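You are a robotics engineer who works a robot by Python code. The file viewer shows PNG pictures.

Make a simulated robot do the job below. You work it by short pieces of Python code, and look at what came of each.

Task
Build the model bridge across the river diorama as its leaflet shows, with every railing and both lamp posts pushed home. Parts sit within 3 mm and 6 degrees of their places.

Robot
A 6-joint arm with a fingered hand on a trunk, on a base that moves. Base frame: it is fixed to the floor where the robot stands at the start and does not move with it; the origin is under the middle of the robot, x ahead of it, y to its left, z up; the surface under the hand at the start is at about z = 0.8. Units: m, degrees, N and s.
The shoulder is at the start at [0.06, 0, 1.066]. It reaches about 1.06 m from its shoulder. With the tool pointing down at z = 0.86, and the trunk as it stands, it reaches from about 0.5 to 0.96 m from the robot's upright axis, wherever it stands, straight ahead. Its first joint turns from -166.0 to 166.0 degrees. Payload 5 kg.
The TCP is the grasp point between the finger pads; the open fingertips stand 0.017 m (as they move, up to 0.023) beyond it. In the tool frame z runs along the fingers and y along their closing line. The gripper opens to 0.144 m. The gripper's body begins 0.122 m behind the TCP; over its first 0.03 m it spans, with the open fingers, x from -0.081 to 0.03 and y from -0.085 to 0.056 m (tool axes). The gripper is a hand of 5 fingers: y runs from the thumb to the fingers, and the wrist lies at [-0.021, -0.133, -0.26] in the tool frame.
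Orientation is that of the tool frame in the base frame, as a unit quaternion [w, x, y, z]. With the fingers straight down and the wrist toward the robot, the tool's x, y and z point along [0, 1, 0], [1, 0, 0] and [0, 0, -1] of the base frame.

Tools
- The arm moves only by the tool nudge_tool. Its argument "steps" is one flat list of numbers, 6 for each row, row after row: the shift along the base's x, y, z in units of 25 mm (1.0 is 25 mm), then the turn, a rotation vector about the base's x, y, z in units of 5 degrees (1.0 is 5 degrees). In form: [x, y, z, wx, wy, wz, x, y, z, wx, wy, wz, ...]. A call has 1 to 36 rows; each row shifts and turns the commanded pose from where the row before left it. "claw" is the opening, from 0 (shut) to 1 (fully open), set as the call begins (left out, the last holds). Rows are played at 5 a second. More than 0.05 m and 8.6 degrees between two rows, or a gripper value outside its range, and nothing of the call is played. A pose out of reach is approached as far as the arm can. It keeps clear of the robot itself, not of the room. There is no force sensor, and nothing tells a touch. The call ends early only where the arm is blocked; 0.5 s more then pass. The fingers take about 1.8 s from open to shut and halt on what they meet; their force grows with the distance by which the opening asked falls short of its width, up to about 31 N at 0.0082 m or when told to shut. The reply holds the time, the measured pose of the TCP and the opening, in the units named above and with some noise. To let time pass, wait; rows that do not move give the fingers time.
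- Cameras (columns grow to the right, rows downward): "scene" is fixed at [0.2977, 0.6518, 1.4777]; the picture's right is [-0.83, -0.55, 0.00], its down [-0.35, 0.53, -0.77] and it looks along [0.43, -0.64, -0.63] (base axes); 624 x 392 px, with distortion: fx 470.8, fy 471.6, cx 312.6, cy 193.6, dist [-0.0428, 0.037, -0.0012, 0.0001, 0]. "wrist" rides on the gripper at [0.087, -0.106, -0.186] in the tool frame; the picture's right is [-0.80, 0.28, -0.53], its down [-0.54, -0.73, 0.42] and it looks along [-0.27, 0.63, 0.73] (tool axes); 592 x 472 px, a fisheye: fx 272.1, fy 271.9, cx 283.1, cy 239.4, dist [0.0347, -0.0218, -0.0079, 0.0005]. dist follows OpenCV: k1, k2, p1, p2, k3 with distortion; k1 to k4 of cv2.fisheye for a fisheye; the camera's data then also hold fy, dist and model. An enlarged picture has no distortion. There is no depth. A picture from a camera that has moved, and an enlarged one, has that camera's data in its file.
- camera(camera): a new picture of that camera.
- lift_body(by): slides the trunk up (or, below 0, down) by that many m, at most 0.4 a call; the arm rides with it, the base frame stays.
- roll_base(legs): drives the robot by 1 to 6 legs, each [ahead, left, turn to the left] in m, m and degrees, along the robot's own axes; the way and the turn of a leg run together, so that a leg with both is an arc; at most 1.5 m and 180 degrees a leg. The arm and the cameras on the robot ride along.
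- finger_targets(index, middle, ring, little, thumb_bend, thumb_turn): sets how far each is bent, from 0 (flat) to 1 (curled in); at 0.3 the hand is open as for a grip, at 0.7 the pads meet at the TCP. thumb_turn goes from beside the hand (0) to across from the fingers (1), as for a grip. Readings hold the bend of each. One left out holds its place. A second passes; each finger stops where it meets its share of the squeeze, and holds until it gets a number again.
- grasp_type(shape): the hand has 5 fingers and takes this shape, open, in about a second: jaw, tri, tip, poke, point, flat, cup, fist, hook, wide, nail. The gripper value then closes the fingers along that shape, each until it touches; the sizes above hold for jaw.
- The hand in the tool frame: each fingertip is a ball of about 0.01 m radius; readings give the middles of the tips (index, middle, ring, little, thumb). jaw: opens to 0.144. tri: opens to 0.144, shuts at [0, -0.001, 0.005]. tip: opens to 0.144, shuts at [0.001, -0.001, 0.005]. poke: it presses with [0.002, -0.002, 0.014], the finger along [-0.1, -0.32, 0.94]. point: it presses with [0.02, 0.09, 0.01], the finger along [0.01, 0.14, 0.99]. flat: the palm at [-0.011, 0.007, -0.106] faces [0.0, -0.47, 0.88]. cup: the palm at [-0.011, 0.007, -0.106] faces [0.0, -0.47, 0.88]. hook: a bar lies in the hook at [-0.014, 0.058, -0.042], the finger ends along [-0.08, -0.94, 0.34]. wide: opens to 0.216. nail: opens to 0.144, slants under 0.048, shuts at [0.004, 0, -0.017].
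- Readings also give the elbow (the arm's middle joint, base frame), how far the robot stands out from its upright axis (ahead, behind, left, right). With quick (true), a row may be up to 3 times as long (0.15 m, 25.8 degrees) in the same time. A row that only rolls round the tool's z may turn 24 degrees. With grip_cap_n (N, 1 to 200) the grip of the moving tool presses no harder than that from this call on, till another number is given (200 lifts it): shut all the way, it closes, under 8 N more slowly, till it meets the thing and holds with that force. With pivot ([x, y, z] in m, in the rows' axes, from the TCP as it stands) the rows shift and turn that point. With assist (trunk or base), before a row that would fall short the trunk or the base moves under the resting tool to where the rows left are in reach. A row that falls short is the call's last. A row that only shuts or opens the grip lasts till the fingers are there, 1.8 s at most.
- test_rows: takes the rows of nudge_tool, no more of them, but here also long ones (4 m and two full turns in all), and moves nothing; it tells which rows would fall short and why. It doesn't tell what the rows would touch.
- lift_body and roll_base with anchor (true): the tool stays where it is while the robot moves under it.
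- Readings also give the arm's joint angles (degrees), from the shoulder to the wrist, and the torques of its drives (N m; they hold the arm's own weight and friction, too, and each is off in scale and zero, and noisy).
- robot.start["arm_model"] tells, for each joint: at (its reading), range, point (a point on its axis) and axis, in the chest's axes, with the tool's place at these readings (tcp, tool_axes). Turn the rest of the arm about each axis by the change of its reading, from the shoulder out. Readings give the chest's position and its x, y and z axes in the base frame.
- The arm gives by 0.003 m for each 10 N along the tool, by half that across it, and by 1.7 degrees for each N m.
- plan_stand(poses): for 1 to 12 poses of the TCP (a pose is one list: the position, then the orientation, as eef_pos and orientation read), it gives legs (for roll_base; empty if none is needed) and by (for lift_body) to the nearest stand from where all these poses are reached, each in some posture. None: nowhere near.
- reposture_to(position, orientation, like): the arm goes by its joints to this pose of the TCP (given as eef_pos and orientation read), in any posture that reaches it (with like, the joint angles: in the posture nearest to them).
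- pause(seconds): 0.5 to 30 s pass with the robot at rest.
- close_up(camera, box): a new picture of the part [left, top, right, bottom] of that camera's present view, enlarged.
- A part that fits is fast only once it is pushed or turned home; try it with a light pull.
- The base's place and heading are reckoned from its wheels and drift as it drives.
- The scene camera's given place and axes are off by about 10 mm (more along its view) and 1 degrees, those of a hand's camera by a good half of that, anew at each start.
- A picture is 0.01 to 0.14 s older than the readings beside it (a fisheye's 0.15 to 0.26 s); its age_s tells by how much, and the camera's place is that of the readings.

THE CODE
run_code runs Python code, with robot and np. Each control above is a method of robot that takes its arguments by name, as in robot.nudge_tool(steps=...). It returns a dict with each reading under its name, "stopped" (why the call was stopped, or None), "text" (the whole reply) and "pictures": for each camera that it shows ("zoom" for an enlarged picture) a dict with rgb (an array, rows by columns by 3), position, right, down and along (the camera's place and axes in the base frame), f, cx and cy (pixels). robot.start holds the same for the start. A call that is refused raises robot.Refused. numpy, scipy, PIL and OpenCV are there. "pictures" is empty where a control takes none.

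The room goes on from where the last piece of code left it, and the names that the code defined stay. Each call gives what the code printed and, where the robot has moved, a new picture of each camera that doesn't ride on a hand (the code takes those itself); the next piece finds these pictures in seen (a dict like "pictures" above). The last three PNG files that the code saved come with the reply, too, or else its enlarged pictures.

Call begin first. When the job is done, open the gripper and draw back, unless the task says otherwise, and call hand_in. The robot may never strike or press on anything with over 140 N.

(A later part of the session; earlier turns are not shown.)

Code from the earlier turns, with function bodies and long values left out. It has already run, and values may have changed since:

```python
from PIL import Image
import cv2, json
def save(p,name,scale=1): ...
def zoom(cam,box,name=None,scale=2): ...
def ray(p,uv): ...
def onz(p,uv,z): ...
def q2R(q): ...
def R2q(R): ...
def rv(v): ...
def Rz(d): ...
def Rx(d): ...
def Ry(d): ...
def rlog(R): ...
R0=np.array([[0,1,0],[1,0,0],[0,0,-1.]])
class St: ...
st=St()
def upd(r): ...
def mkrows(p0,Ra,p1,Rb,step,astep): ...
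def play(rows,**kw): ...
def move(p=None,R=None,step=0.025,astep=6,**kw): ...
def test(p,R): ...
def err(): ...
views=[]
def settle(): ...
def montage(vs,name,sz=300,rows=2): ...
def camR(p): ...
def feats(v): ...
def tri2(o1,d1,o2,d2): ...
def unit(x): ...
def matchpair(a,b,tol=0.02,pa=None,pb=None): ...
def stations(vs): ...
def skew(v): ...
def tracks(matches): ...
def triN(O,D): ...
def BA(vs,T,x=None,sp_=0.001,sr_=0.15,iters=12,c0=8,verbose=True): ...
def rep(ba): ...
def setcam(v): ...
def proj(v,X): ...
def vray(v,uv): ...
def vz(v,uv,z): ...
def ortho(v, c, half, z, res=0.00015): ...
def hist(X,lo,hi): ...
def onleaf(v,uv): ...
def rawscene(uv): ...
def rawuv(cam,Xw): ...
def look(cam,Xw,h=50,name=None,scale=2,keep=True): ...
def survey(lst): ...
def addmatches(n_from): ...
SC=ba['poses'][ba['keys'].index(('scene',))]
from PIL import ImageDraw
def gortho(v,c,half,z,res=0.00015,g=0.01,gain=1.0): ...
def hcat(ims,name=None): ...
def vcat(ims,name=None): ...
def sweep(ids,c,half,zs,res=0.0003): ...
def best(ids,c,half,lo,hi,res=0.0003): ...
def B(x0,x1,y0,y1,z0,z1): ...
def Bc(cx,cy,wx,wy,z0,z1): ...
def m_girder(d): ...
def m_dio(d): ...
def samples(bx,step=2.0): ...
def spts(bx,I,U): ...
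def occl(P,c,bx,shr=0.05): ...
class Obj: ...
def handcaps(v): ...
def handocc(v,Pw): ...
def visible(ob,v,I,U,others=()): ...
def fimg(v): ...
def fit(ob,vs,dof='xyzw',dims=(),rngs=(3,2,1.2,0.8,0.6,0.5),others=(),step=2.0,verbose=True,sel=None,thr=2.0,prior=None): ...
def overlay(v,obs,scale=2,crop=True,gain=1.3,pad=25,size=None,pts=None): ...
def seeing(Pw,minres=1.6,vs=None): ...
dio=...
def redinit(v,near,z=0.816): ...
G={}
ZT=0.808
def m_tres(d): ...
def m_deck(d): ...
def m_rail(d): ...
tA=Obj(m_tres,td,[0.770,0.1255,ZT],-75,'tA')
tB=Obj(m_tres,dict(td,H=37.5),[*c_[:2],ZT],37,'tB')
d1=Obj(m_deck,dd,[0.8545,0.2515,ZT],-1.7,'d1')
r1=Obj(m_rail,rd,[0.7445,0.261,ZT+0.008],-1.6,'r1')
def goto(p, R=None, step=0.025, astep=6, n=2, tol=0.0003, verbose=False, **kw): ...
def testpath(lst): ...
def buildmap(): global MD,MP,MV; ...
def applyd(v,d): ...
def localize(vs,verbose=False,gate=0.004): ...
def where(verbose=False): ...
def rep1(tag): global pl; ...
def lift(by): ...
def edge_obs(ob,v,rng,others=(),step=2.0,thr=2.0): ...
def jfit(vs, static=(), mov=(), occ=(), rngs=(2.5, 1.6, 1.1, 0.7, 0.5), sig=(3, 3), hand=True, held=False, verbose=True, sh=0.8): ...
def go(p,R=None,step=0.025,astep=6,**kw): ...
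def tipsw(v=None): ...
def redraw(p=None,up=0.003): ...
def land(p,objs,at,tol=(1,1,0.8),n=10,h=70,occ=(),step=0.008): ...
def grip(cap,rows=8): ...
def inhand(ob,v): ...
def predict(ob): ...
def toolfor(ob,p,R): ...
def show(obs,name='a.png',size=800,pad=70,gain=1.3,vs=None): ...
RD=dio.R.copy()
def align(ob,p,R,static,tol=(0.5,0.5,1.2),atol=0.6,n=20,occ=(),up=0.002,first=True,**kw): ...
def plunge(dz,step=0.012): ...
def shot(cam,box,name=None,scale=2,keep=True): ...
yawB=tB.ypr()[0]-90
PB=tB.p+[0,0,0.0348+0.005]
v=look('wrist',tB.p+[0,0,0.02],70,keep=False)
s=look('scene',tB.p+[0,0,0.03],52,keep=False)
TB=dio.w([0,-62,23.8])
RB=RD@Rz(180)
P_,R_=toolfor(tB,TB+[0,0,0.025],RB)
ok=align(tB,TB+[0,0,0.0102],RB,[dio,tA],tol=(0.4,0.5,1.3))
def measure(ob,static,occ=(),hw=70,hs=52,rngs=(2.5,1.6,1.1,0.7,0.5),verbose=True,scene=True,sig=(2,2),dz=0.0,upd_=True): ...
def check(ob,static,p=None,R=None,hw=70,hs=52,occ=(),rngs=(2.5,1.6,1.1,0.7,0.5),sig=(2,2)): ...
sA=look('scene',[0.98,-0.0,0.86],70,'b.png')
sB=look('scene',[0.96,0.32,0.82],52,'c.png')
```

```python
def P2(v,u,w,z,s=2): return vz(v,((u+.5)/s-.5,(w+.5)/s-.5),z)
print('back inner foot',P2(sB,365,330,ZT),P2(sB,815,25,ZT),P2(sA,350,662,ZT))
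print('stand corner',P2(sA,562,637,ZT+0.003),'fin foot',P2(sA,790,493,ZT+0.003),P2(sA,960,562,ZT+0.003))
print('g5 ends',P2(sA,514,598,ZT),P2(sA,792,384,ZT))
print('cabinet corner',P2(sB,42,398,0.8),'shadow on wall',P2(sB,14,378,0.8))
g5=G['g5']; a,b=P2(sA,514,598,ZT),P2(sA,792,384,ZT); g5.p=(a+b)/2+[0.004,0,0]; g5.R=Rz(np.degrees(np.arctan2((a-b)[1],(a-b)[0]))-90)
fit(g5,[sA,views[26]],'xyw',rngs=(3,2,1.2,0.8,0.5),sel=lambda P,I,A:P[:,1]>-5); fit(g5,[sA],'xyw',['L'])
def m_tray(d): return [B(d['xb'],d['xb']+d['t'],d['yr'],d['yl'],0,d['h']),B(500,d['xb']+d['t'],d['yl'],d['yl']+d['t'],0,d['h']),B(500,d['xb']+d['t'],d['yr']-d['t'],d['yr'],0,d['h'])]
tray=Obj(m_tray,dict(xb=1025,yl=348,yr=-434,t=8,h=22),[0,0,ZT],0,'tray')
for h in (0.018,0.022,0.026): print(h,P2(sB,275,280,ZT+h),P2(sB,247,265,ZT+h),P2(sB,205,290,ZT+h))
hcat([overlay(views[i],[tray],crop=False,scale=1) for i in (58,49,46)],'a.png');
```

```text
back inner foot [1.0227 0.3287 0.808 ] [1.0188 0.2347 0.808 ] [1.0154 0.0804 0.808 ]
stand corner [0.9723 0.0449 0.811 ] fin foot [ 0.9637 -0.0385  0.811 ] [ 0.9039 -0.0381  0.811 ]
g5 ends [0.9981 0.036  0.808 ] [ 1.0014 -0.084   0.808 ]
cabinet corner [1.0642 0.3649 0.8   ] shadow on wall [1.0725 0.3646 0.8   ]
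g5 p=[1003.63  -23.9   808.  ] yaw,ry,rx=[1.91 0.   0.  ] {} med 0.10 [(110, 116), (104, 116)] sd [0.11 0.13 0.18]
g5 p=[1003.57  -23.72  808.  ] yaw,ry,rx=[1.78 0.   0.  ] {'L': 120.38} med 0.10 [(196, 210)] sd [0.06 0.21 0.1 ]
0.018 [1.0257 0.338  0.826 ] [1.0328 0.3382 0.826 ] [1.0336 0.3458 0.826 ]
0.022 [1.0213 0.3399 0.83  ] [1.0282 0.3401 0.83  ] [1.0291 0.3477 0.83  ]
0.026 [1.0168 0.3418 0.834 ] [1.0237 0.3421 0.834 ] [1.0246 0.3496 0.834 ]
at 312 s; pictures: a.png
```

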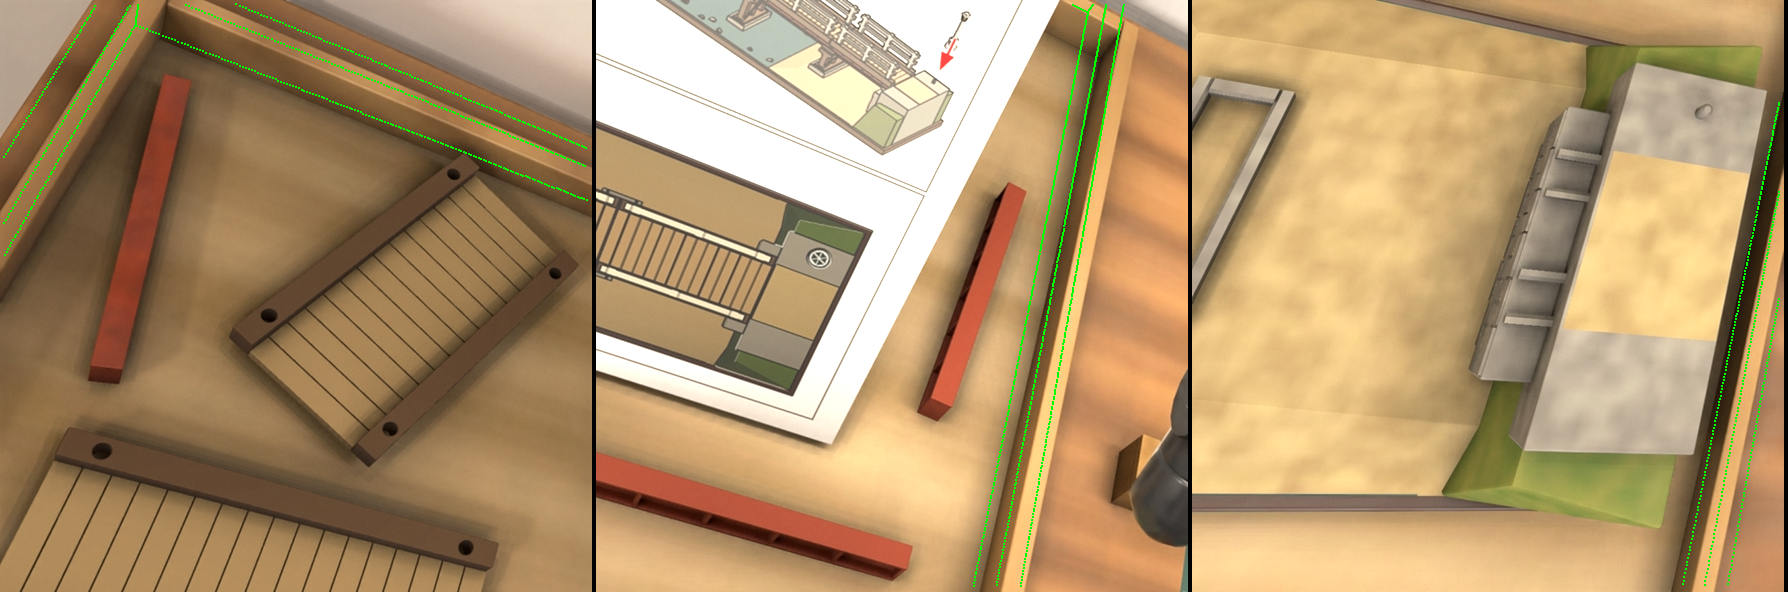

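```python
def m_tray(d): return [B(d['xb'],d['xb']+d['t'],d['yr'],d['yl'],0,d['h']),B(-500,d['xb']+d['t'],d['yl'],d['yl']+d['t'],0,d['h']),B(-500,d['xb']+d['t'],d['yr']-d['t'],d['yr'],0,d['h'])]
tray=Obj(m_tray,dict(xb=0,yl=0,yr=-786,t=8,h=21),[1.0227,0.339,ZT],-1.65,'tray')
tv=[views[i] for i in (58,49,46,28,15,26,60,16,8,59)]+[sA,sB]
fit(tray,tv,'xyw',['yr','t','h'],rngs=(6,4,3,2,1.2,0.8),step=5)
print(tray.w([[0,0,0],[0,-363,0],[-70,0,0],[-420,0,0],[-160,tray.d['yr'],0]]))
hcat([overlay(views[i],[tray],crop=False,scale=1) for i in (58,49,26)],'a.png')
d1.d.update(k0=5); fit(d1,[views[i] for i in (55,57,15,28,2)],'xyw',['k0'],rngs=(1.5,1,0.6))
dS=dict(d1.d,L=101.7)
def from_holes(v,hs,z=ZT+0.0156):
    P=np.array([vz(v,h,z) for h in hs]); return P
H2=from_holes(views[58],[(269,315),(453,174),(555,273),(390,429)]); print(H2,np.linalg.norm(H2-np.roll(H2,1,0),axis=1))
a=H2[1]-H2[0]; d2=Obj(m_deck,dS,[*H2.mean(0)[:2],ZT],np.degrees(np.arctan2(a[1],a[0]))-90,'d2')
fit(d2,[views[i] for i in seeing(d2.p+[0,0,0.012],1.4)],'xyw',['L'],rngs=(2,1.2,0.8,0.5))
a=P2(sA,312,669,ZT+0.0156); b=P2(sA,578,752,ZT+0.0156); print(a,b); e=unit(a-b)
d3=Obj(m_deck,dS,[*((a+b)/2+0.0254*np.array([-e[1],e[0],0]))[:2],ZT],np.degrees(np.arctan2(e[1],e[0]))-90,'d3')
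fit(d3,[views[i] for i in seeing(d3.p+[0,0,0.012],1.3)],'xyw',['L'],rngs=(2,1.2,0.8,0.5))
RL={'r1':r1}
for k in range(1,6):
    S=103.15 if k in(1,4) else 82.15
    r=Obj(m_rail,dict(r1.d,S=S),r1.p+Rz(-1.63)@[-0.042*k,0,0],-1.63,'r%d'%(k+1)); RL[r.name]=r
    fit(r,[views[i] for i in seeing(r.p+[0,0,0.02],1.5)],'xyzw',['S'],rngs=(3,2,1.2,0.8,0.5))
hcat([overlay(views[15],[d1,d2,d3],size=800),overlay(views[17],list(RL.values()),size=800)],'b.png');
```

```text
tray p=[1022.69  340.32  808.  ] yaw,ry,rx=[-1.62  0.    0.  ] {'yr': -784.07, 't': 7.55, 'h': 21.21} med 0.10 [1625 2355] sd [0.04 0.03 0.  ]
[[ 1.0227  0.3403  0.808 ]
 [ 1.0124 -0.0225  0.808 ]
 [ 0.9527  0.3423  0.808 ]
 [ 0.6029  0.3522  0.808 ]
 [ 0.8405 -0.4389  0.808 ]]
d1 p=[854.25 252.04 808.  ] yaw,ry,rx=[-1.65  0.    0.  ] {'k0': 6.14} med 0.06 [(419, 432), (420, 434), (315, 347), (378, 430), (376, 465)] sd [0.01 0.02 0.02]
[[0.9326 0.2763 0.8236]
 [1.0043 0.2369 0.8236]
 [0.98   0.1923 0.8236]
 [0.9079 0.2318 0.8236]] [0.0509 0.0819 0.0508 0.0822]
d2 p=[956.33 234.46 808.  ] yaw,ry,rx=[-118.74    0.      0.  ] {'L': 101.65} med 0.12 [(307, 408), (328, 403), (354, 386), (153, 232), (292, 404), (226, 271)] sd [0.03 0.02 0.03]
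[1.0048 0.1011 0.8236] [0.9236 0.0901 0.8236]
d3 p=[960.69 121.01 808.  ] yaw,ry,rx=[-82.17   0.     0.  ] {'L': 101.64} med 0.09 [(186, 291), (199, 241), (339, 401), (248, 301), (325, 403), (215, 239)] sd [0.05 0.02 0.03]
r2 p=[701.62 262.26 817.12] yaw,ry,rx=[-1.63  0.    0.  ] {'S': 103.06} med 0.08 [(296, 343), (354, 395), (175, 301), (247, 392), (336, 387)] sd [0.03 0.03 0.07 0.03]
r3 p=[659.64 263.45 817.21] yaw,ry,rx=[-1.63  0.    0.  ] {'S': 82.06} med 0.08 [1531 2000] sd [0.02 0.03 0.07 0.03]
r4 p=[617.67 264.71 817.24] yaw,ry,rx=[-1.62  0.    0.  ] {'S': 82.13} med 0.11 [1953 2814] sd [0.02 0.03 0.05 0.03]
r5 p=[575.65 265.88 817.34] yaw,ry,rx=[-1.63  0.    0.  ] {'S': 103.09} med 0.12 [1707 2397] sd [0.01 0.04 0.04 0.02]
r6 p=[533.63 267.02 817.38] yaw,ry,rx=[-1.64  0.    0.  ] {'S': 82.14} med 0.10 [(259, 281), (288, 339), (116, 204), (207, 284), (183, 325)] sd [0.01 0.05 0.04 0.03]
at 312 s; pictures: a.png, b.png
```

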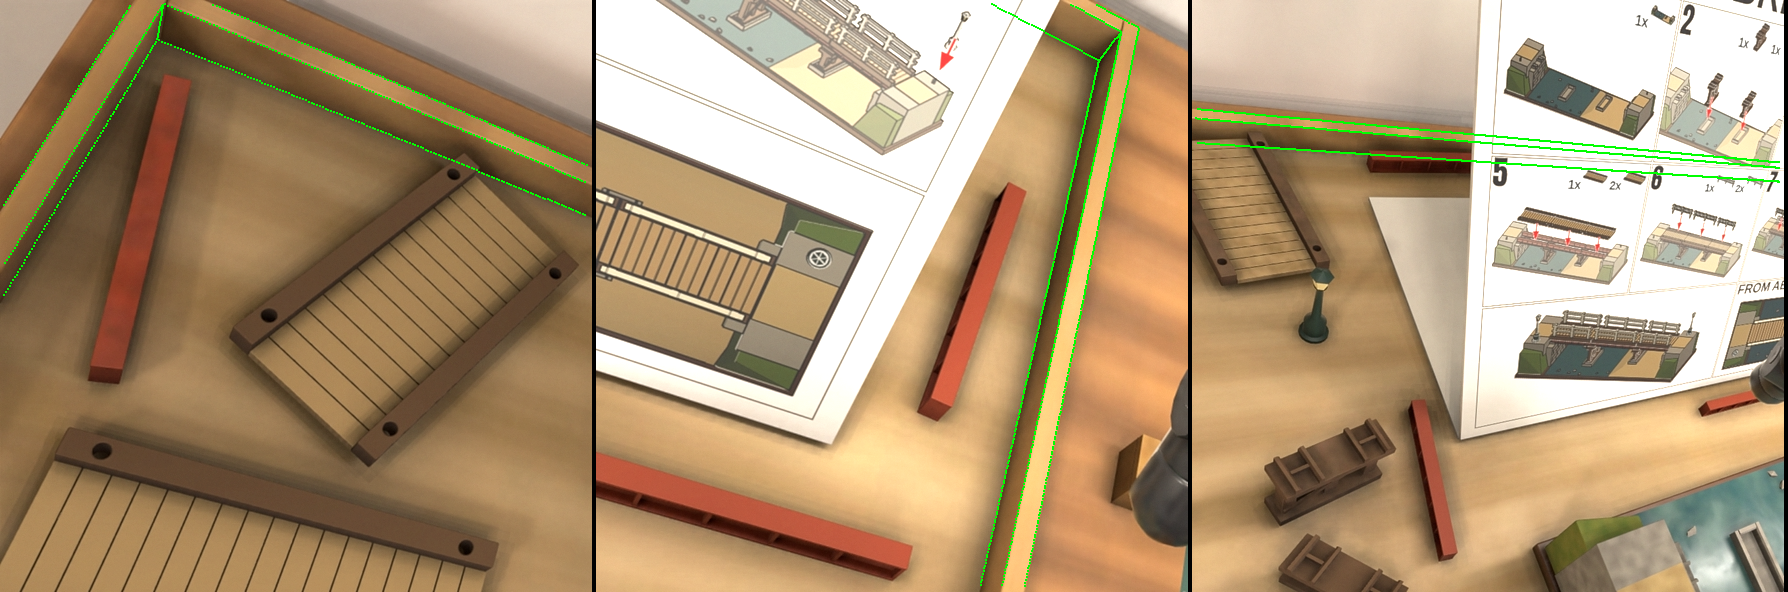

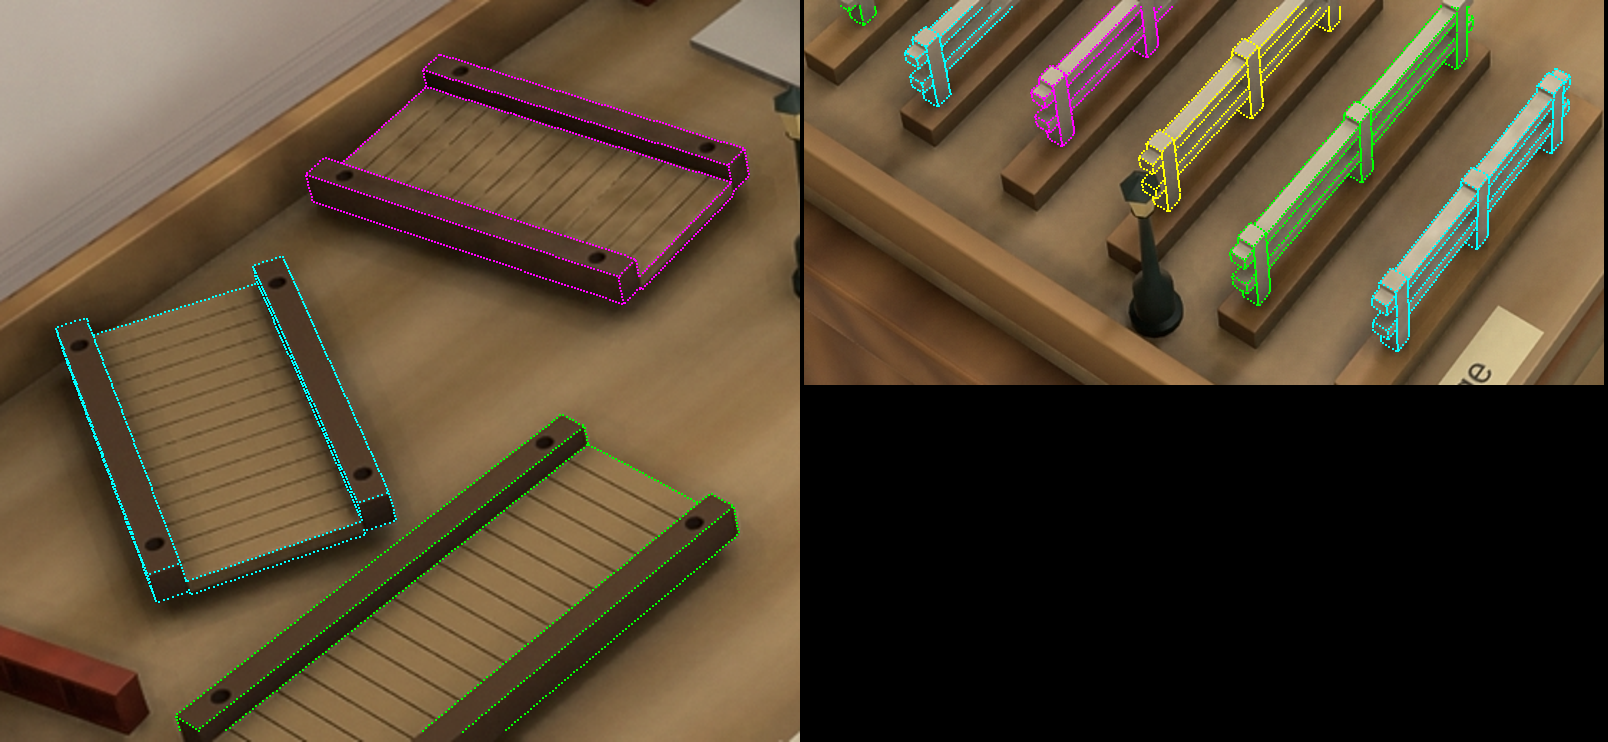

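```python
def tortho(v,P,RT,axes,c,half,res=0.0003,g=0.02,lab=('y','z')):
    # plane through tool point c, picture right = axes[0], down = axes[1] (tool axes)
    nx=int(2*half[0]/res); ny=int(2*half[1]/res); a=(np.arange(nx)+.5)*res-half[0]; b=(np.arange(ny)+.5)*res-half[1]
    A0,A1=np.array(axes[0],float),np.array(axes[1],float); c=np.array(c,float)
    X=c+a[None,:,None]*A0+b[:,None,None]*A1; uv=proj(v,X.reshape(-1,3)@RT.T+P).reshape(ny,nx,2).astype(np.float32)
    im=Image.fromarray(np.clip(cv2.remap(v['rgb'],uv[...,0],uv[...,1],cv2.INTER_CUBIC)*1.4,0,255).astype(np.uint8)); d=ImageDraw.Draw(im)
    for i in np.arange(-30,30)*g:
        u=(i-c@A0+half[0])/res; d.text((u-8,1),'%.0f'%(i*1000*A0.sum()),fill=(255,255,0))
        d.text((1,(i-c@A1+half[1])/res-5),'%.0f'%(i*1000*A1.sum()),fill=(255,255,0))
        for j in np.arange(-30,30)*g:
            w=(j-c@A1+half[1])/res; d.line([u-2,w,u+2,w],fill=(0,255,255)); d.line([u,w-2,u,w+2],fill=(0,255,255))
    return im
Ph=np.array([0.62,0.12,1.0]); tx=unit(SC[0]-(Ph+[0,0,0.07])); tz=unit(np.array([0,0,-1.])+tx*tx[2]); Rh=np.stack([tx,np.cross(tz,tx),tz],1)
t=testpath([([0.66,0.0,1.03],Rz(20)@R0),(Ph,Rh)]); print(t)
if t.startswith('every'):
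    go([0.66,0.0,1.03],Rz(20)@R0,claw=0.1); go(Ph,Rh); settle()
    s=look('scene',st.p+st.R@[0,-0.04,-0.13],210,keep=False); s2=look('scene',st.p+st.R@[0,-0.01,-0.045],90,keep=False)
    tortho(s,st.p,st.R,[(0,-1,0),(0,0,1)],[0,-0.06,-0.16],[0.2,0.2],0.0004).save('a.png')
    tortho(s2,st.p,st.R,[(0,-1,0),(0,0,1)],[0.006,-0.01,-0.045],[0.09,0.07],0.00015,0.01).save('b.png'); print(st.tips,st.w)
```

```text
every row is in reach
fingertips at the last pose, as now bent (base frame): [[0.636, 0.146, 1.002], [0.647, 0.128, 0.988], [0.648, 0.052, 1.046], [0.656, 0.035, 1.046], [0.592, 0.105, 0.996]]
[[ 0.0129  0.0167  0.0058]
 [-0.0116  0.0172  0.0047]
 [-0.0347 -0.0103 -0.0793]
 [-0.0525 -0.0114 -0.0881]
 [-0.0002 -0.0192  0.0036]] 0.0164
at 319 s; pictures: scene, a.png, b.png
```

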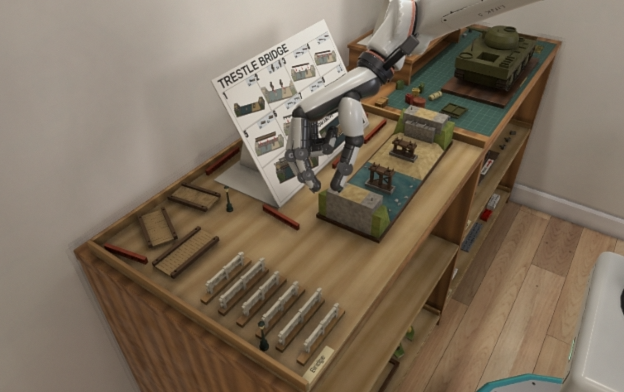

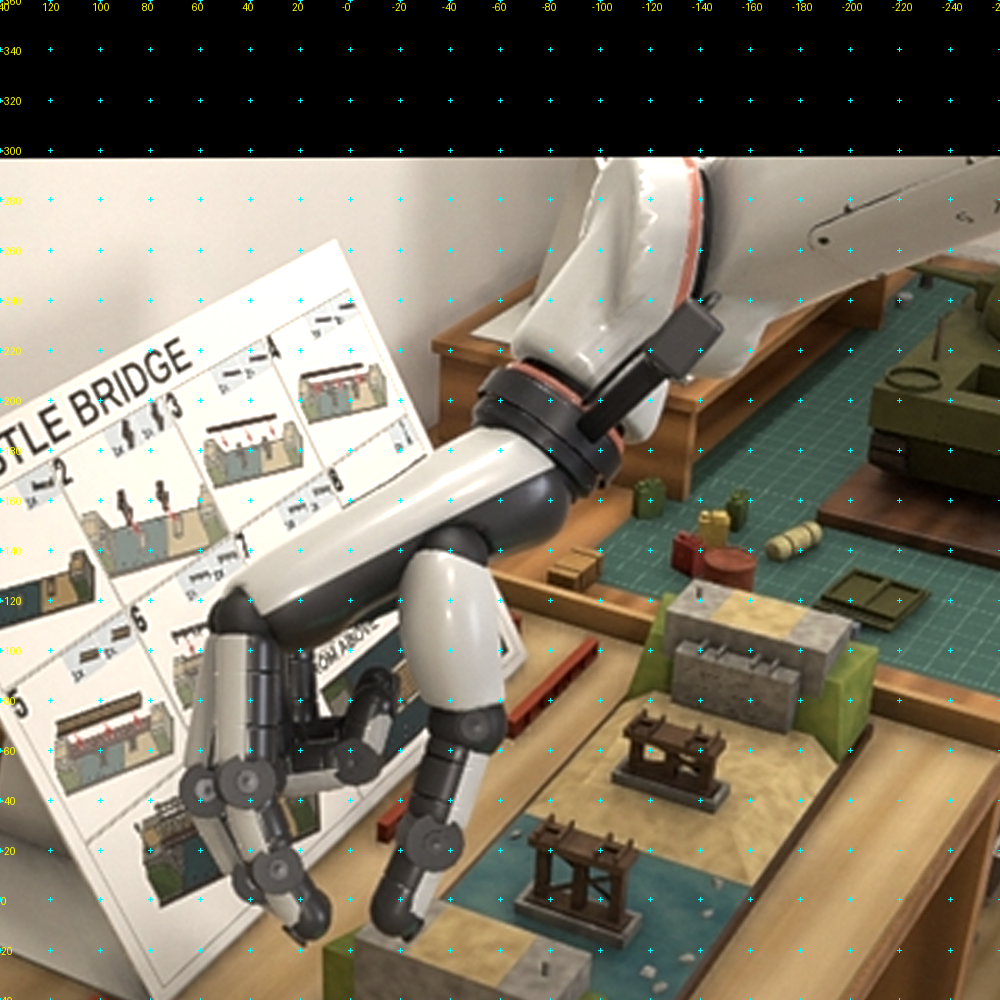

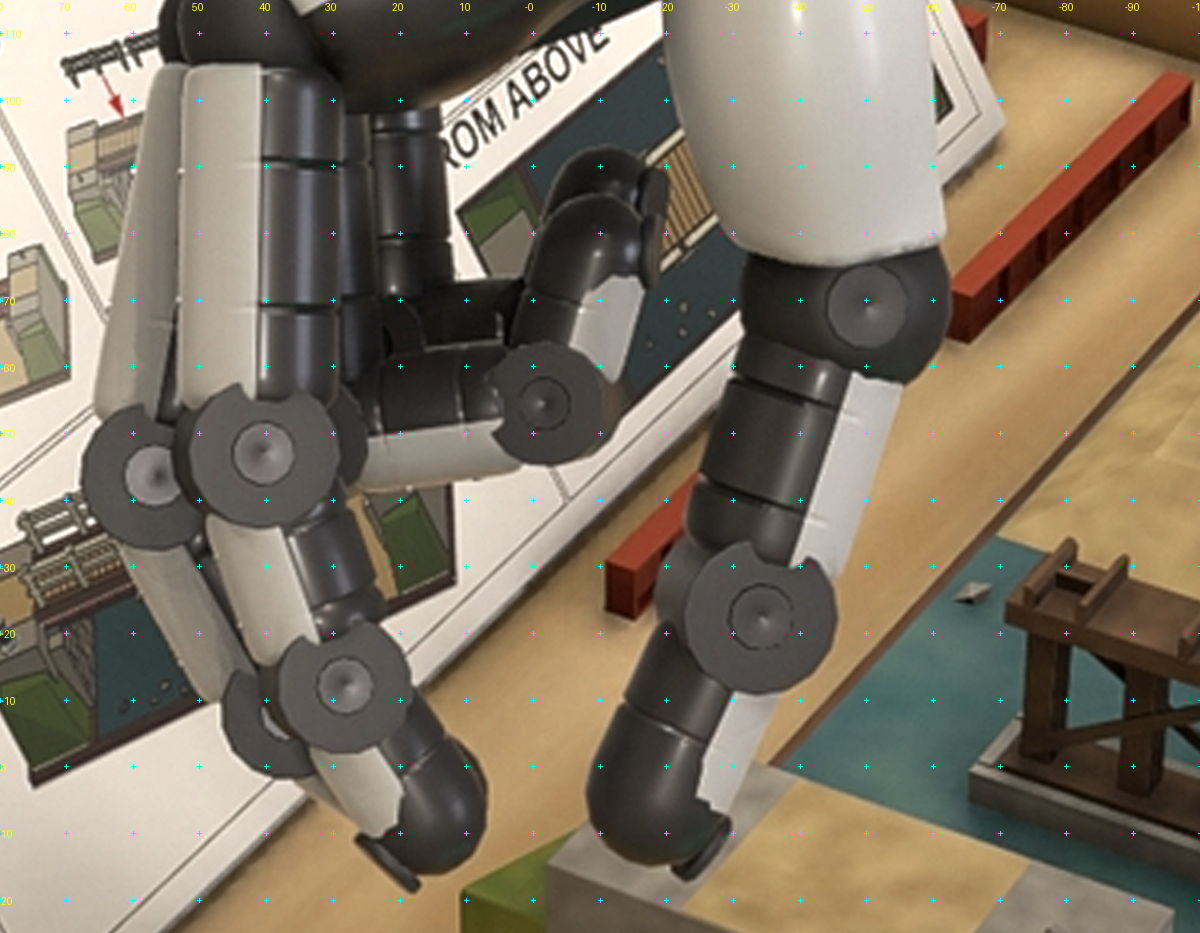

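```python
def chain(pts,n=4):
    out=[]
    for a,b in zip(pts[:-1],pts[1:]):
        a=np.array(a,float);b=np.array(b,float)
        for t in np.linspace(0,1,n): out.append(a+(b-a)*t)
    return out
def handspheres(w,shape='tri'):
    e=(w*1000-16.4)/2; S={}
    xi=12.5 if shape=='tri' else 1
    S['index']=chain([(xi,17+e,5.8,10.3),(xi,28+0.8*e,-12-0.05*e,10.5),(xi*0.7+2,40+0.45*e,-47,12),(8,42,-112,13)],6)
    S['nailI']=[(xi+dx,18.5+e+dy,16.8-dy*0.9,1.7) for dx in(-4,0,4) for dy in (0,3,6)]
    if shape=='tri':
        S['middle']=chain([(-12,17+e,5,10.3),(-13,36+0.8*e,-8-0.1*e,10.5),(-14,56+0.45*e,-43,12),(-14,44,-112,13)],6)
        S['nailM']=[(-12+dx,17+e+dy,16.2-dy*0.6,1.7) for dx in(-4,0,4) for dy in (0,3,6)]
    else: S['middle']=chain([(-13,-5,-67,10.3),(-13,4,-46,10.5),(-14,42,-47,12),(-14,44,-112,13)],5)
    S['thumb']=chain([(0,-19-e,3.6,11),(0,-33-0.8*e,-21,13),(0,-47-0.4*e,-68,16),(0,-40-0.2*e,-105,22),(0,-38,-135,20)],6)
    S['nailT']=[(dx,-22.5-e-dy,15.2-dy*1.1,1.8) for dx in(-4,0,4) for dy in (0,3,5.5)]
    S['ring']=chain([(-35,-10,-79,10.3),(-36,-2,-55,10.5),(-37,36,-50,12),(-37,36,-112,13)],5)
    S['little']=chain([(-52,-11,-88,10.3),(-55,-5,-66,10.5),(-62,22,-62,12),(-68,20,-118,13)],5)
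    S['palm']=sum([chain([(x,32,-122,22),(x,-20,-145,24),(x*0.6-9,-62,-168,27)],5) for x in (8,-14,-37,-60)],[])
    S['wrist']=chain([(-21,-80,-188,38),(-21,-110,-230,46),(-21,-133,-262,55)],4)
    S['cam']=chain([(20,-92,-180,10),(80,-108,-190,12)],5)+[(90,-114,-195,24)]
    return {k:np.array(v,float)/1000 for k,v in S.items()}
def sdbox(P,bx):
    q=np.maximum(bx[None,:,:3]-P[:,None],P[:,None]-bx[None,:,3:]); return (np.linalg.norm(np.maximum(q,0),axis=2)+np.minimum(q.max(2),0)).min(1)
leaf=Obj(lambda d:[B(0,5,-377.5,45.5,0,305)],{},[0.7786,0,ZT],0,'leaflet'); leaf.R=Ry(30.08)
stand=Obj(lambda d:[B(778,973,-377,45,0,3)]+[B(778+0.579*z,965-0.12*z,y-2,y+2,z,z+15) for z in range(0,250,15) for y in (-40,-292)],{},[0,0,ZT],0,'stand')
wall=Obj(lambda d:[B(45,145,-1500,1000,-800,1500)],{},tray.p,-1.62,'wall')
table=Obj(lambda d:[B(-530,0,-784,0,-30,0)],{},tray.p,-1.62,'table')
diox=Obj(lambda d:[B(-72,72,s*163,s*211,0,56) for s in(1,-1)]+[B(-62,62,s*165,s*211,0,66) for s in(1,-1)]+[B(-62,62,-165,-40,0,24)]+[Bc(-40,190.5,5,5,79,89),Bc(40,-190.5,5,5,79,89)],{},dio.p,0.32,'diox')
lampbox=lambda d:[Bc(0,0,20,20,0,6),Bc(0,0,15,15,0,22),Bc(0,0,7,7,0,60),Bc(0,0,15,15,58,80)]
l1b=Obj(lampbox,{},[0.868,0.113,ZT],0,'lamp1'); l2b=Obj(lampbox,{},[0.598,0.335,ZT],0,'lamp2')
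ENV=[leaf,stand,wall,table,tray,dio,diox,tA,tB,l1b,l2b,d1,d2,d3]+list(G.values())+list(RL.values())
def clear(P,R,w,shape='tri',skip=(),n=6,env=None,ret=False):
    out=[]
    for k,S in handspheres(w,shape).items():
        C=S[:,:3]@R.T+P
        for o in env or ENV:
            if o in skip: continue
            out.append((round(float((sdbox((C-o.p)@o.R*1000,o.bx())-S[:,3]*1000).min()),1),k,o.name))
    out.sort()
    if ret: return out
    seen_=set(); res=[]
    for d,k,o in out:
        if o not in seen_: seen_.add(o); res.append((d,k,o))
    return res[:n]
def ggrasp(g,flip=False,along=0.0,lean=0.0,tilt=-3,h=0.0187):
    # tool pose for a pinch across girder g; lean turns about the closing line, tilt about the girder's axis
    R=g.R@(Rz(180) if flip else np.eye(3))@Rx(lean)@Ry(tilt)@R0
    return g.w([0,along*1000,0])+[0,0,h],R
for n,fl,al in [('g3',True,0.005),('g3',False,0.005),('g1',False,0),('g2',False,0.01),('g2',False,0.02)]:
    P_,R_=ggrasp(G[n],fl,al); print(n,fl,clear(P_,R_,0.016,skip=[G[n]]))
P_,R_=ggrasp(G['g3'],True,0.005); print(R_,[(R_@np.array(t))[2] for t in ([0,0.017,0.0055],[0,-0.019,0.0036])])
print(testpath([(P_+[0,0,0.12],R_),(P_,R_)]))
```

```text
g3 True [(0.6, 'nailT', 'table'), (7.2, 'index', 'stand'), (8.4, 'nailI', 'leaflet'), (18.2, 'ring', 'diox'), (28.7, 'little', 'dio'), (82.3, 'thumb', 'lamp1')]
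g3 False [(0.6, 'nailT', 'table'), (7.8, 'little', 'leaflet'), (16.9, 'thumb', 'stand'), (36.1, 'little', 'lamp1'), (38.2, 'thumb', 'diox'), (46.1, 'thumb', 'dio')]
g1 False [(-11.9, 'middle', 'leaflet'), (-1.8, 'nailI', 'stand'), (0.6, 'nailT', 'table'), (24.4, 'thumb', 'dio'), (38.9, 'thumb', 'diox'), (58.3, 'thumb', 'tB')]
g2 False [(-1.2, 'middle', 'leaflet'), (0.6, 'nailT', 'table'), (4.9, 'thumb', 'diox'), (5.1, 'nailI', 'stand'), (11.2, 'thumb', 'dio'), (48.4, 'middle', 'g6')]
g2 False [(-1.3, 'middle', 'leaflet'), (0.6, 'nailT', 'table'), (5.1, 'nailI', 'stand'), (14.2, 'thumb', 'dio'), (14.3, 'thumb', 'diox'), (55.9, 'index', 'g1')]
[[ 0.9922 -0.1247 -0.0065]
 [-0.1249 -0.9908 -0.0519]
 [ 0.      0.0523 -0.9986]] [np.float64(-0.00460275118502011), np.float64(-0.0045894494937323985)]
every row is in reach
fingertips at the last pose, as now bent (base frame): [[0.765, 0.05, 0.821], [0.74, 0.054, 0.822], [0.721, 0.087, 0.905], [0.704, 0.091, 0.914], [0.756, 0.088, 0.821]]
at 319 s; pictures: scene
```

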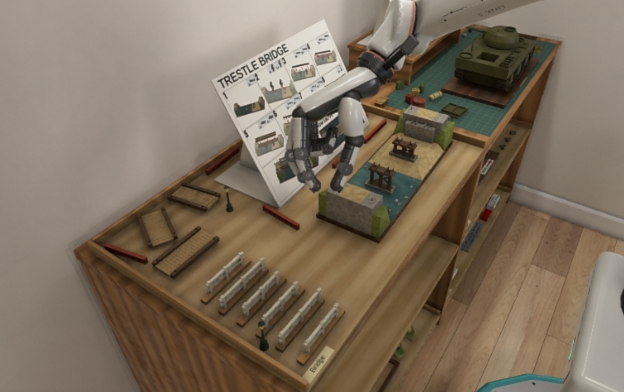

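```python
g3=G['g3']; P_,R_=ggrasp(g3,True,0.003,h=0.0188)
go([0.68,0.1,1.0],Rz(-20)@R0); go(P_+[-0.02,0,0.12],R_); go(P_+[0,0,0.03],step=0.015); go(P_+[0,0,0.012],step=0.01); settle()
v=look('wrist',g3.p,80,keep=False); localize([v],True); v['d']=np.r_[v['P']-v['eef'],0,0,0]; jfit([v],[g3,dio]); print((v['P']-st.tp)*1000)
s=look('scene',g3.p+[0,0,0.02],52,keep=False)
hcat([overlay(v,[g3,dio],crop=False,scale=1.4,pts=tipsw(v)),overlay(s,[g3],crop=False,scale=1.4,pts=tipsw(v))],'a.png');
```

```text
loc [0. 0. 0.] [0. 0. 0.] inl 0 0 sd [0.8 0.8 0.8]
hand [-0.64  0.55 -0.35] sd [0.2  0.39 0.65] {'g3:w': [93, 95]}
[ 1.0676  0.4753 -0.487 ]
at 328 s; pictures: scene, a.png
```

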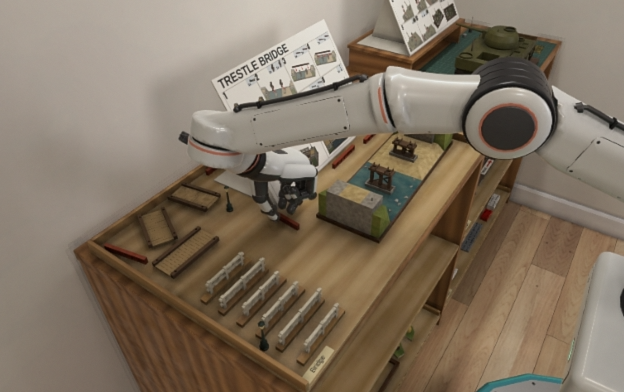

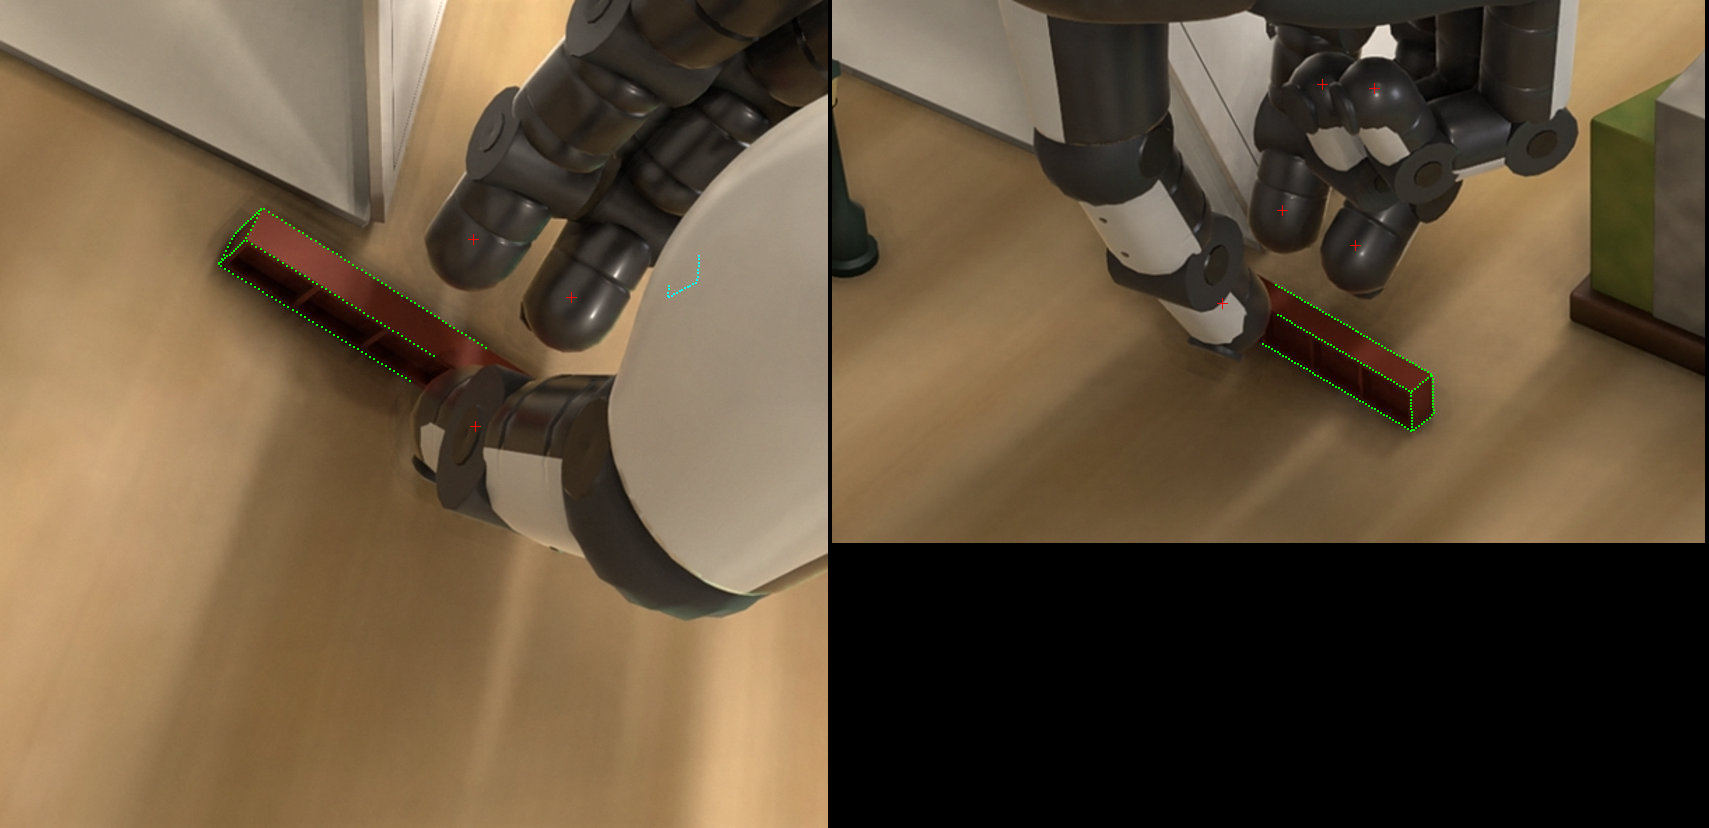

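```python
go(P_+[0,0,-0.0002],step=0.006); settle()
v=look('wrist',g3.p,80,keep=False); jfit([v],[g3]); print((v['P']-st.tp)*1000,(st.p-st.tp)*1000)
grip(5)
inhand(g3,v); measure(g3,[],hw=80); print(g3.hp*1000)
a=show([g3],None,size=700)
go(st.tp+[0,0,0.025],step=0.005); settle(); measure(g3,[],hw=80); print(g3.hp*1000,st.w)
vcat([a,show([g3],None,size=700)],'a.png');
```

```text
hand [ 0.43  0.33 -0.47] sd [0.21 0.4  0.64] {'g3:w': [101, 101]}
[1.4993 1.347  1.3331] [1.5932 1.3328 1.8   ]
width 0.0039 tips [[0.0119, 0.0106, 0.0064], [-0.0123, 0.0119, 0.005], [0.0001, -0.0141, 0.0037]]
hand [ 0.28  0.41 -0.17] sd [0.67 0.51 0.64] {'g3:w': [88, 91], 'g3:s': [72, 85]}
   g3 p=[760.37  71.6  808.22] yaw,ry,rx=[83.83 -1.73  0.07] sd [0.31 0.52 0.87 0.58 0.77 0.56]
[ 1.33   -1.5794 19.784 ]
hand [-0.05 -0.42  0.34] sd [0.67 0.51 0.64] {'g3:w': [88, 94], 'g3:s': [71, 84]}
   g3 p=[759.55  70.79 830.39] yaw,ry,rx=[84.7  -2.23  0.22] sd [0.3  0.52 0.86 0.61 0.78 0.56]
[ 1.3328 -1.6467 19.7889] 0.0039
at 335 s; pictures: scene, a.png
```

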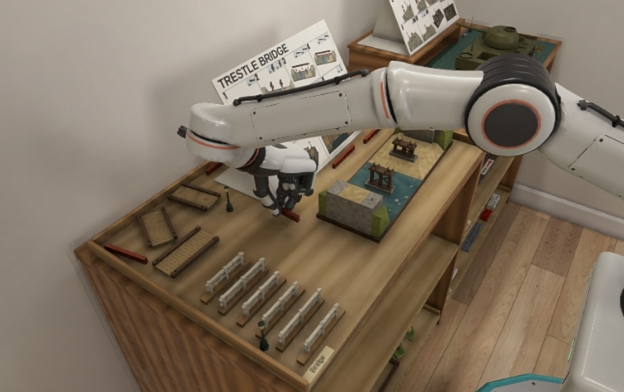

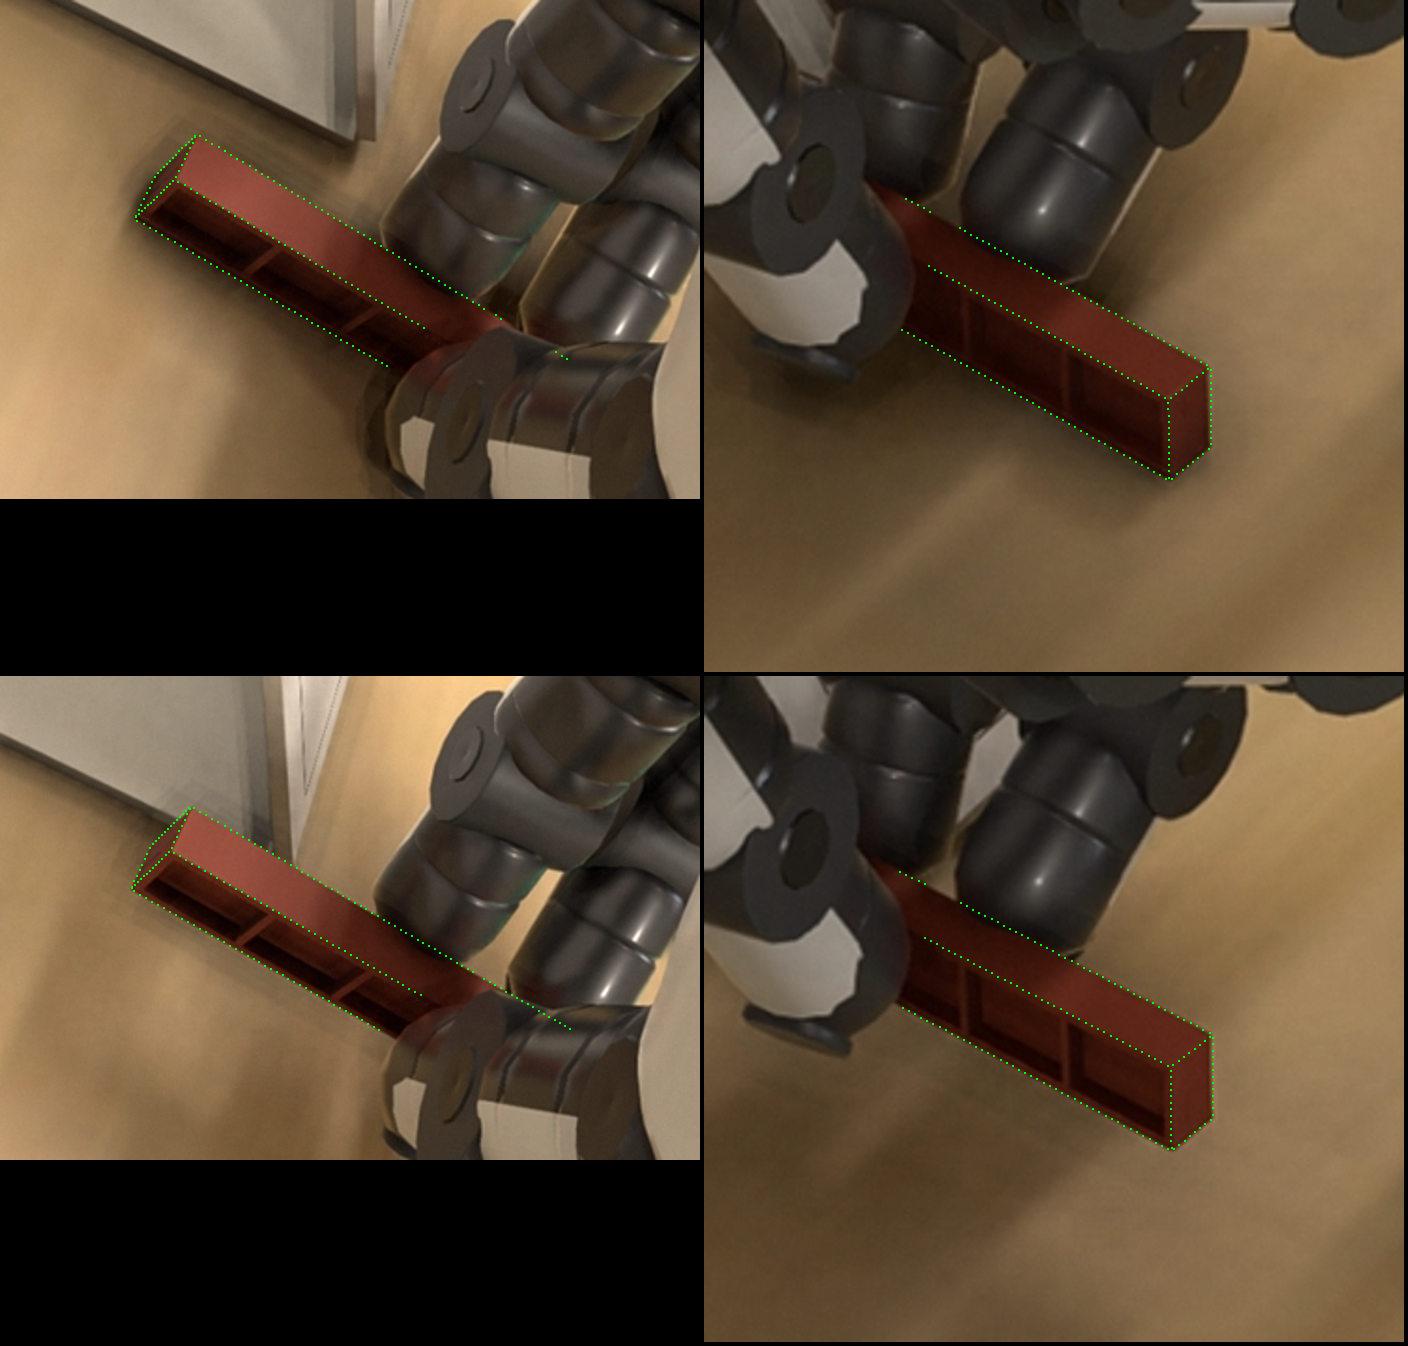

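```python
def nearR(ob,R):
    # of R and R turned half round, the one that keeps the hand facing ahead
    c=[R,R@Rz(180)]; return max(c,key=lambda Q:(Q@ob.hR.T)[0,1])
GT={('far',1):dio.w([16.9,114,61.3]),('far',2):dio.w([17,0,61.3]),('far',3):dio.w([17.2,-114,61.3]),('near',1):dio.w([-17.1,114,61.3]),('near',2):dio.w([-17,0,61.3]),('near',3):dio.w([-16.8,-114,61.3])}
Tg=GT['far',1]; Rg=nearR(g3,RD); P_,R_=toolfor(g3,Tg,Rg); print(clear(P_,R_,0.014,skip=[g3]))
go(st.tp+[-0.02,0,0.11],step=0.015); go([0.66,-0.02,0.97],Rz(-40)@R0,astep=5); go(P_+[0,0,0.06],R_,astep=5); go(P_+[0,0,0.026],step=0.01); settle()
BUILT=[dio,tA,tB]
measure(g3,BUILT,hw=85,hs=60); print(g3.hp*1000,(g3.p-Tg)*1000); show([g3]+BUILT,size=900);
```

```text
[(20.4, 'index', 'dio'), (21.0, 'middle', 'tA'), (31.5, 'index', 'diox'), (62.3, 'nailT', 'table'), (114.8, 'middle', 'g1'), (116.6, 'little', 'tB')]
hand [ 0.3   0.25 -0.63] sd [0.11 0.09 0.2 ] {'dio:w': [174, 228], 'tA:w': [157, 183], 'tB:w': [10, 19], 'g3:w': [66, 95], 'g3:s': [58, 112]}
   g3 p=[642.95 -77.02 894.13] yaw,ry,rx=[-179.35    3.44    0.27] sd [0.46 0.16 0.73 0.83 0.71 0.46]
[ 1.6092 -1.4024 19.9105] [-0.7676 -0.298  24.8333]
at 344 s; pictures: scene, a.png
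```

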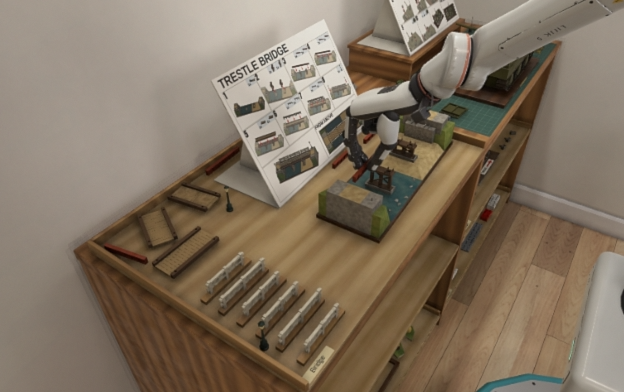

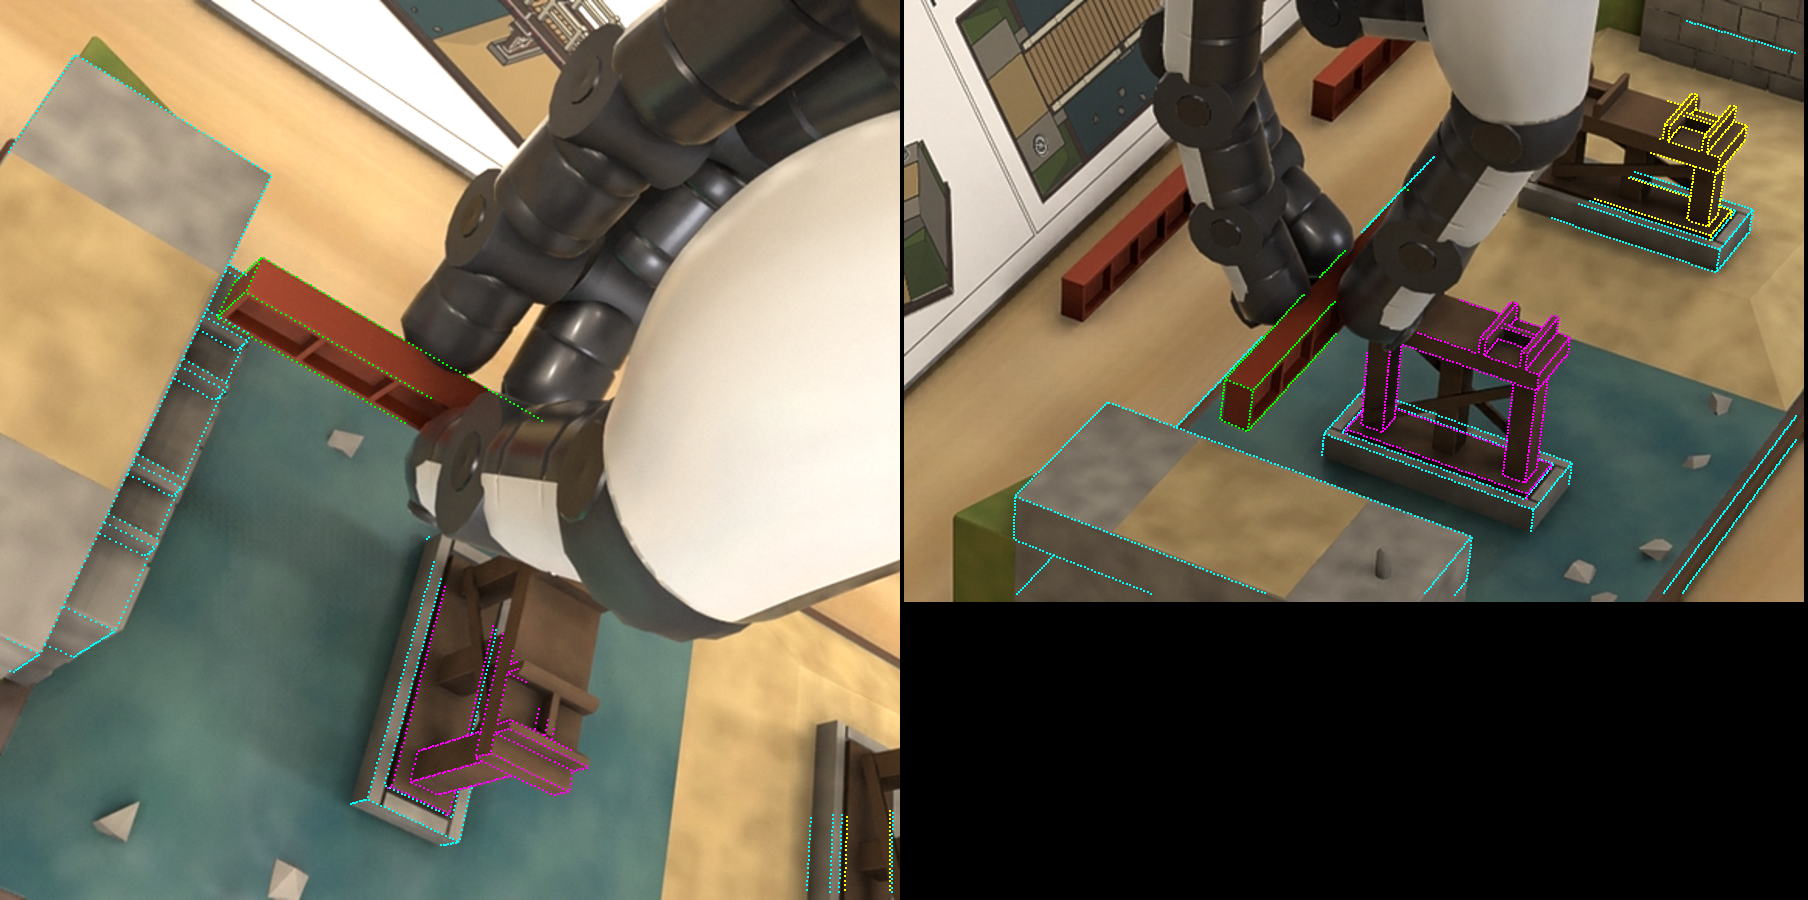

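```python
measure(g3,BUILT,hw=85,hs=52,sig=(3,5)); print(g3.hp*1000,(g3.p-Tg)*1000)
v2=look('wrist',g3.w([0,-30,6]),49,keep=False); v2['d']=st.vs[0]['d']
jfit([st.vs[0],v2,st.vs[1]],BUILT,[g3],sig=(3,5)); print((g3.p-Tg)*1000)
hcat([overlay(v2,[g3],size=900,pad=30),overlay(st.vs[1],[g3],size=900,pad=30)],'a.png');
```

```text
hand [ 0.29  0.23 -0.71] sd [0.11 0.09 0.2 ] {'dio:w': [175, 228], 'tA:w': [159, 183], 'tB:w': [10, 19], 'g3:w': [86, 94], 'g3:s': [65, 112]}
   g3 p=[643.68 -77.11 894.46] yaw,ry,rx=[-179.41    8.23    0.62] sd [0.59 0.18 0.94 1.05 0.7  0.59]
[ 1.5568 -0.6373 19.5663] [-0.0362 -0.3877 25.1601]
hand [ 0.25  0.29 -0.64] sd [0.1  0.07 0.18] {'dio:w': [263, 333], 'tA:w': [157, 183], 'tB:w': [10, 19], 'g3:w': [173, 186], 'g3:s': [60, 113]}
   g3 p=[643.42 -77.18 895.12] yaw,ry,rx=[-179.62    9.01    1.2 ] sd [0.43 0.15 0.69 0.7  0.47 0.44]
[-0.2985 -0.4672 25.8166]
at 344 s; pictures: a.png
```

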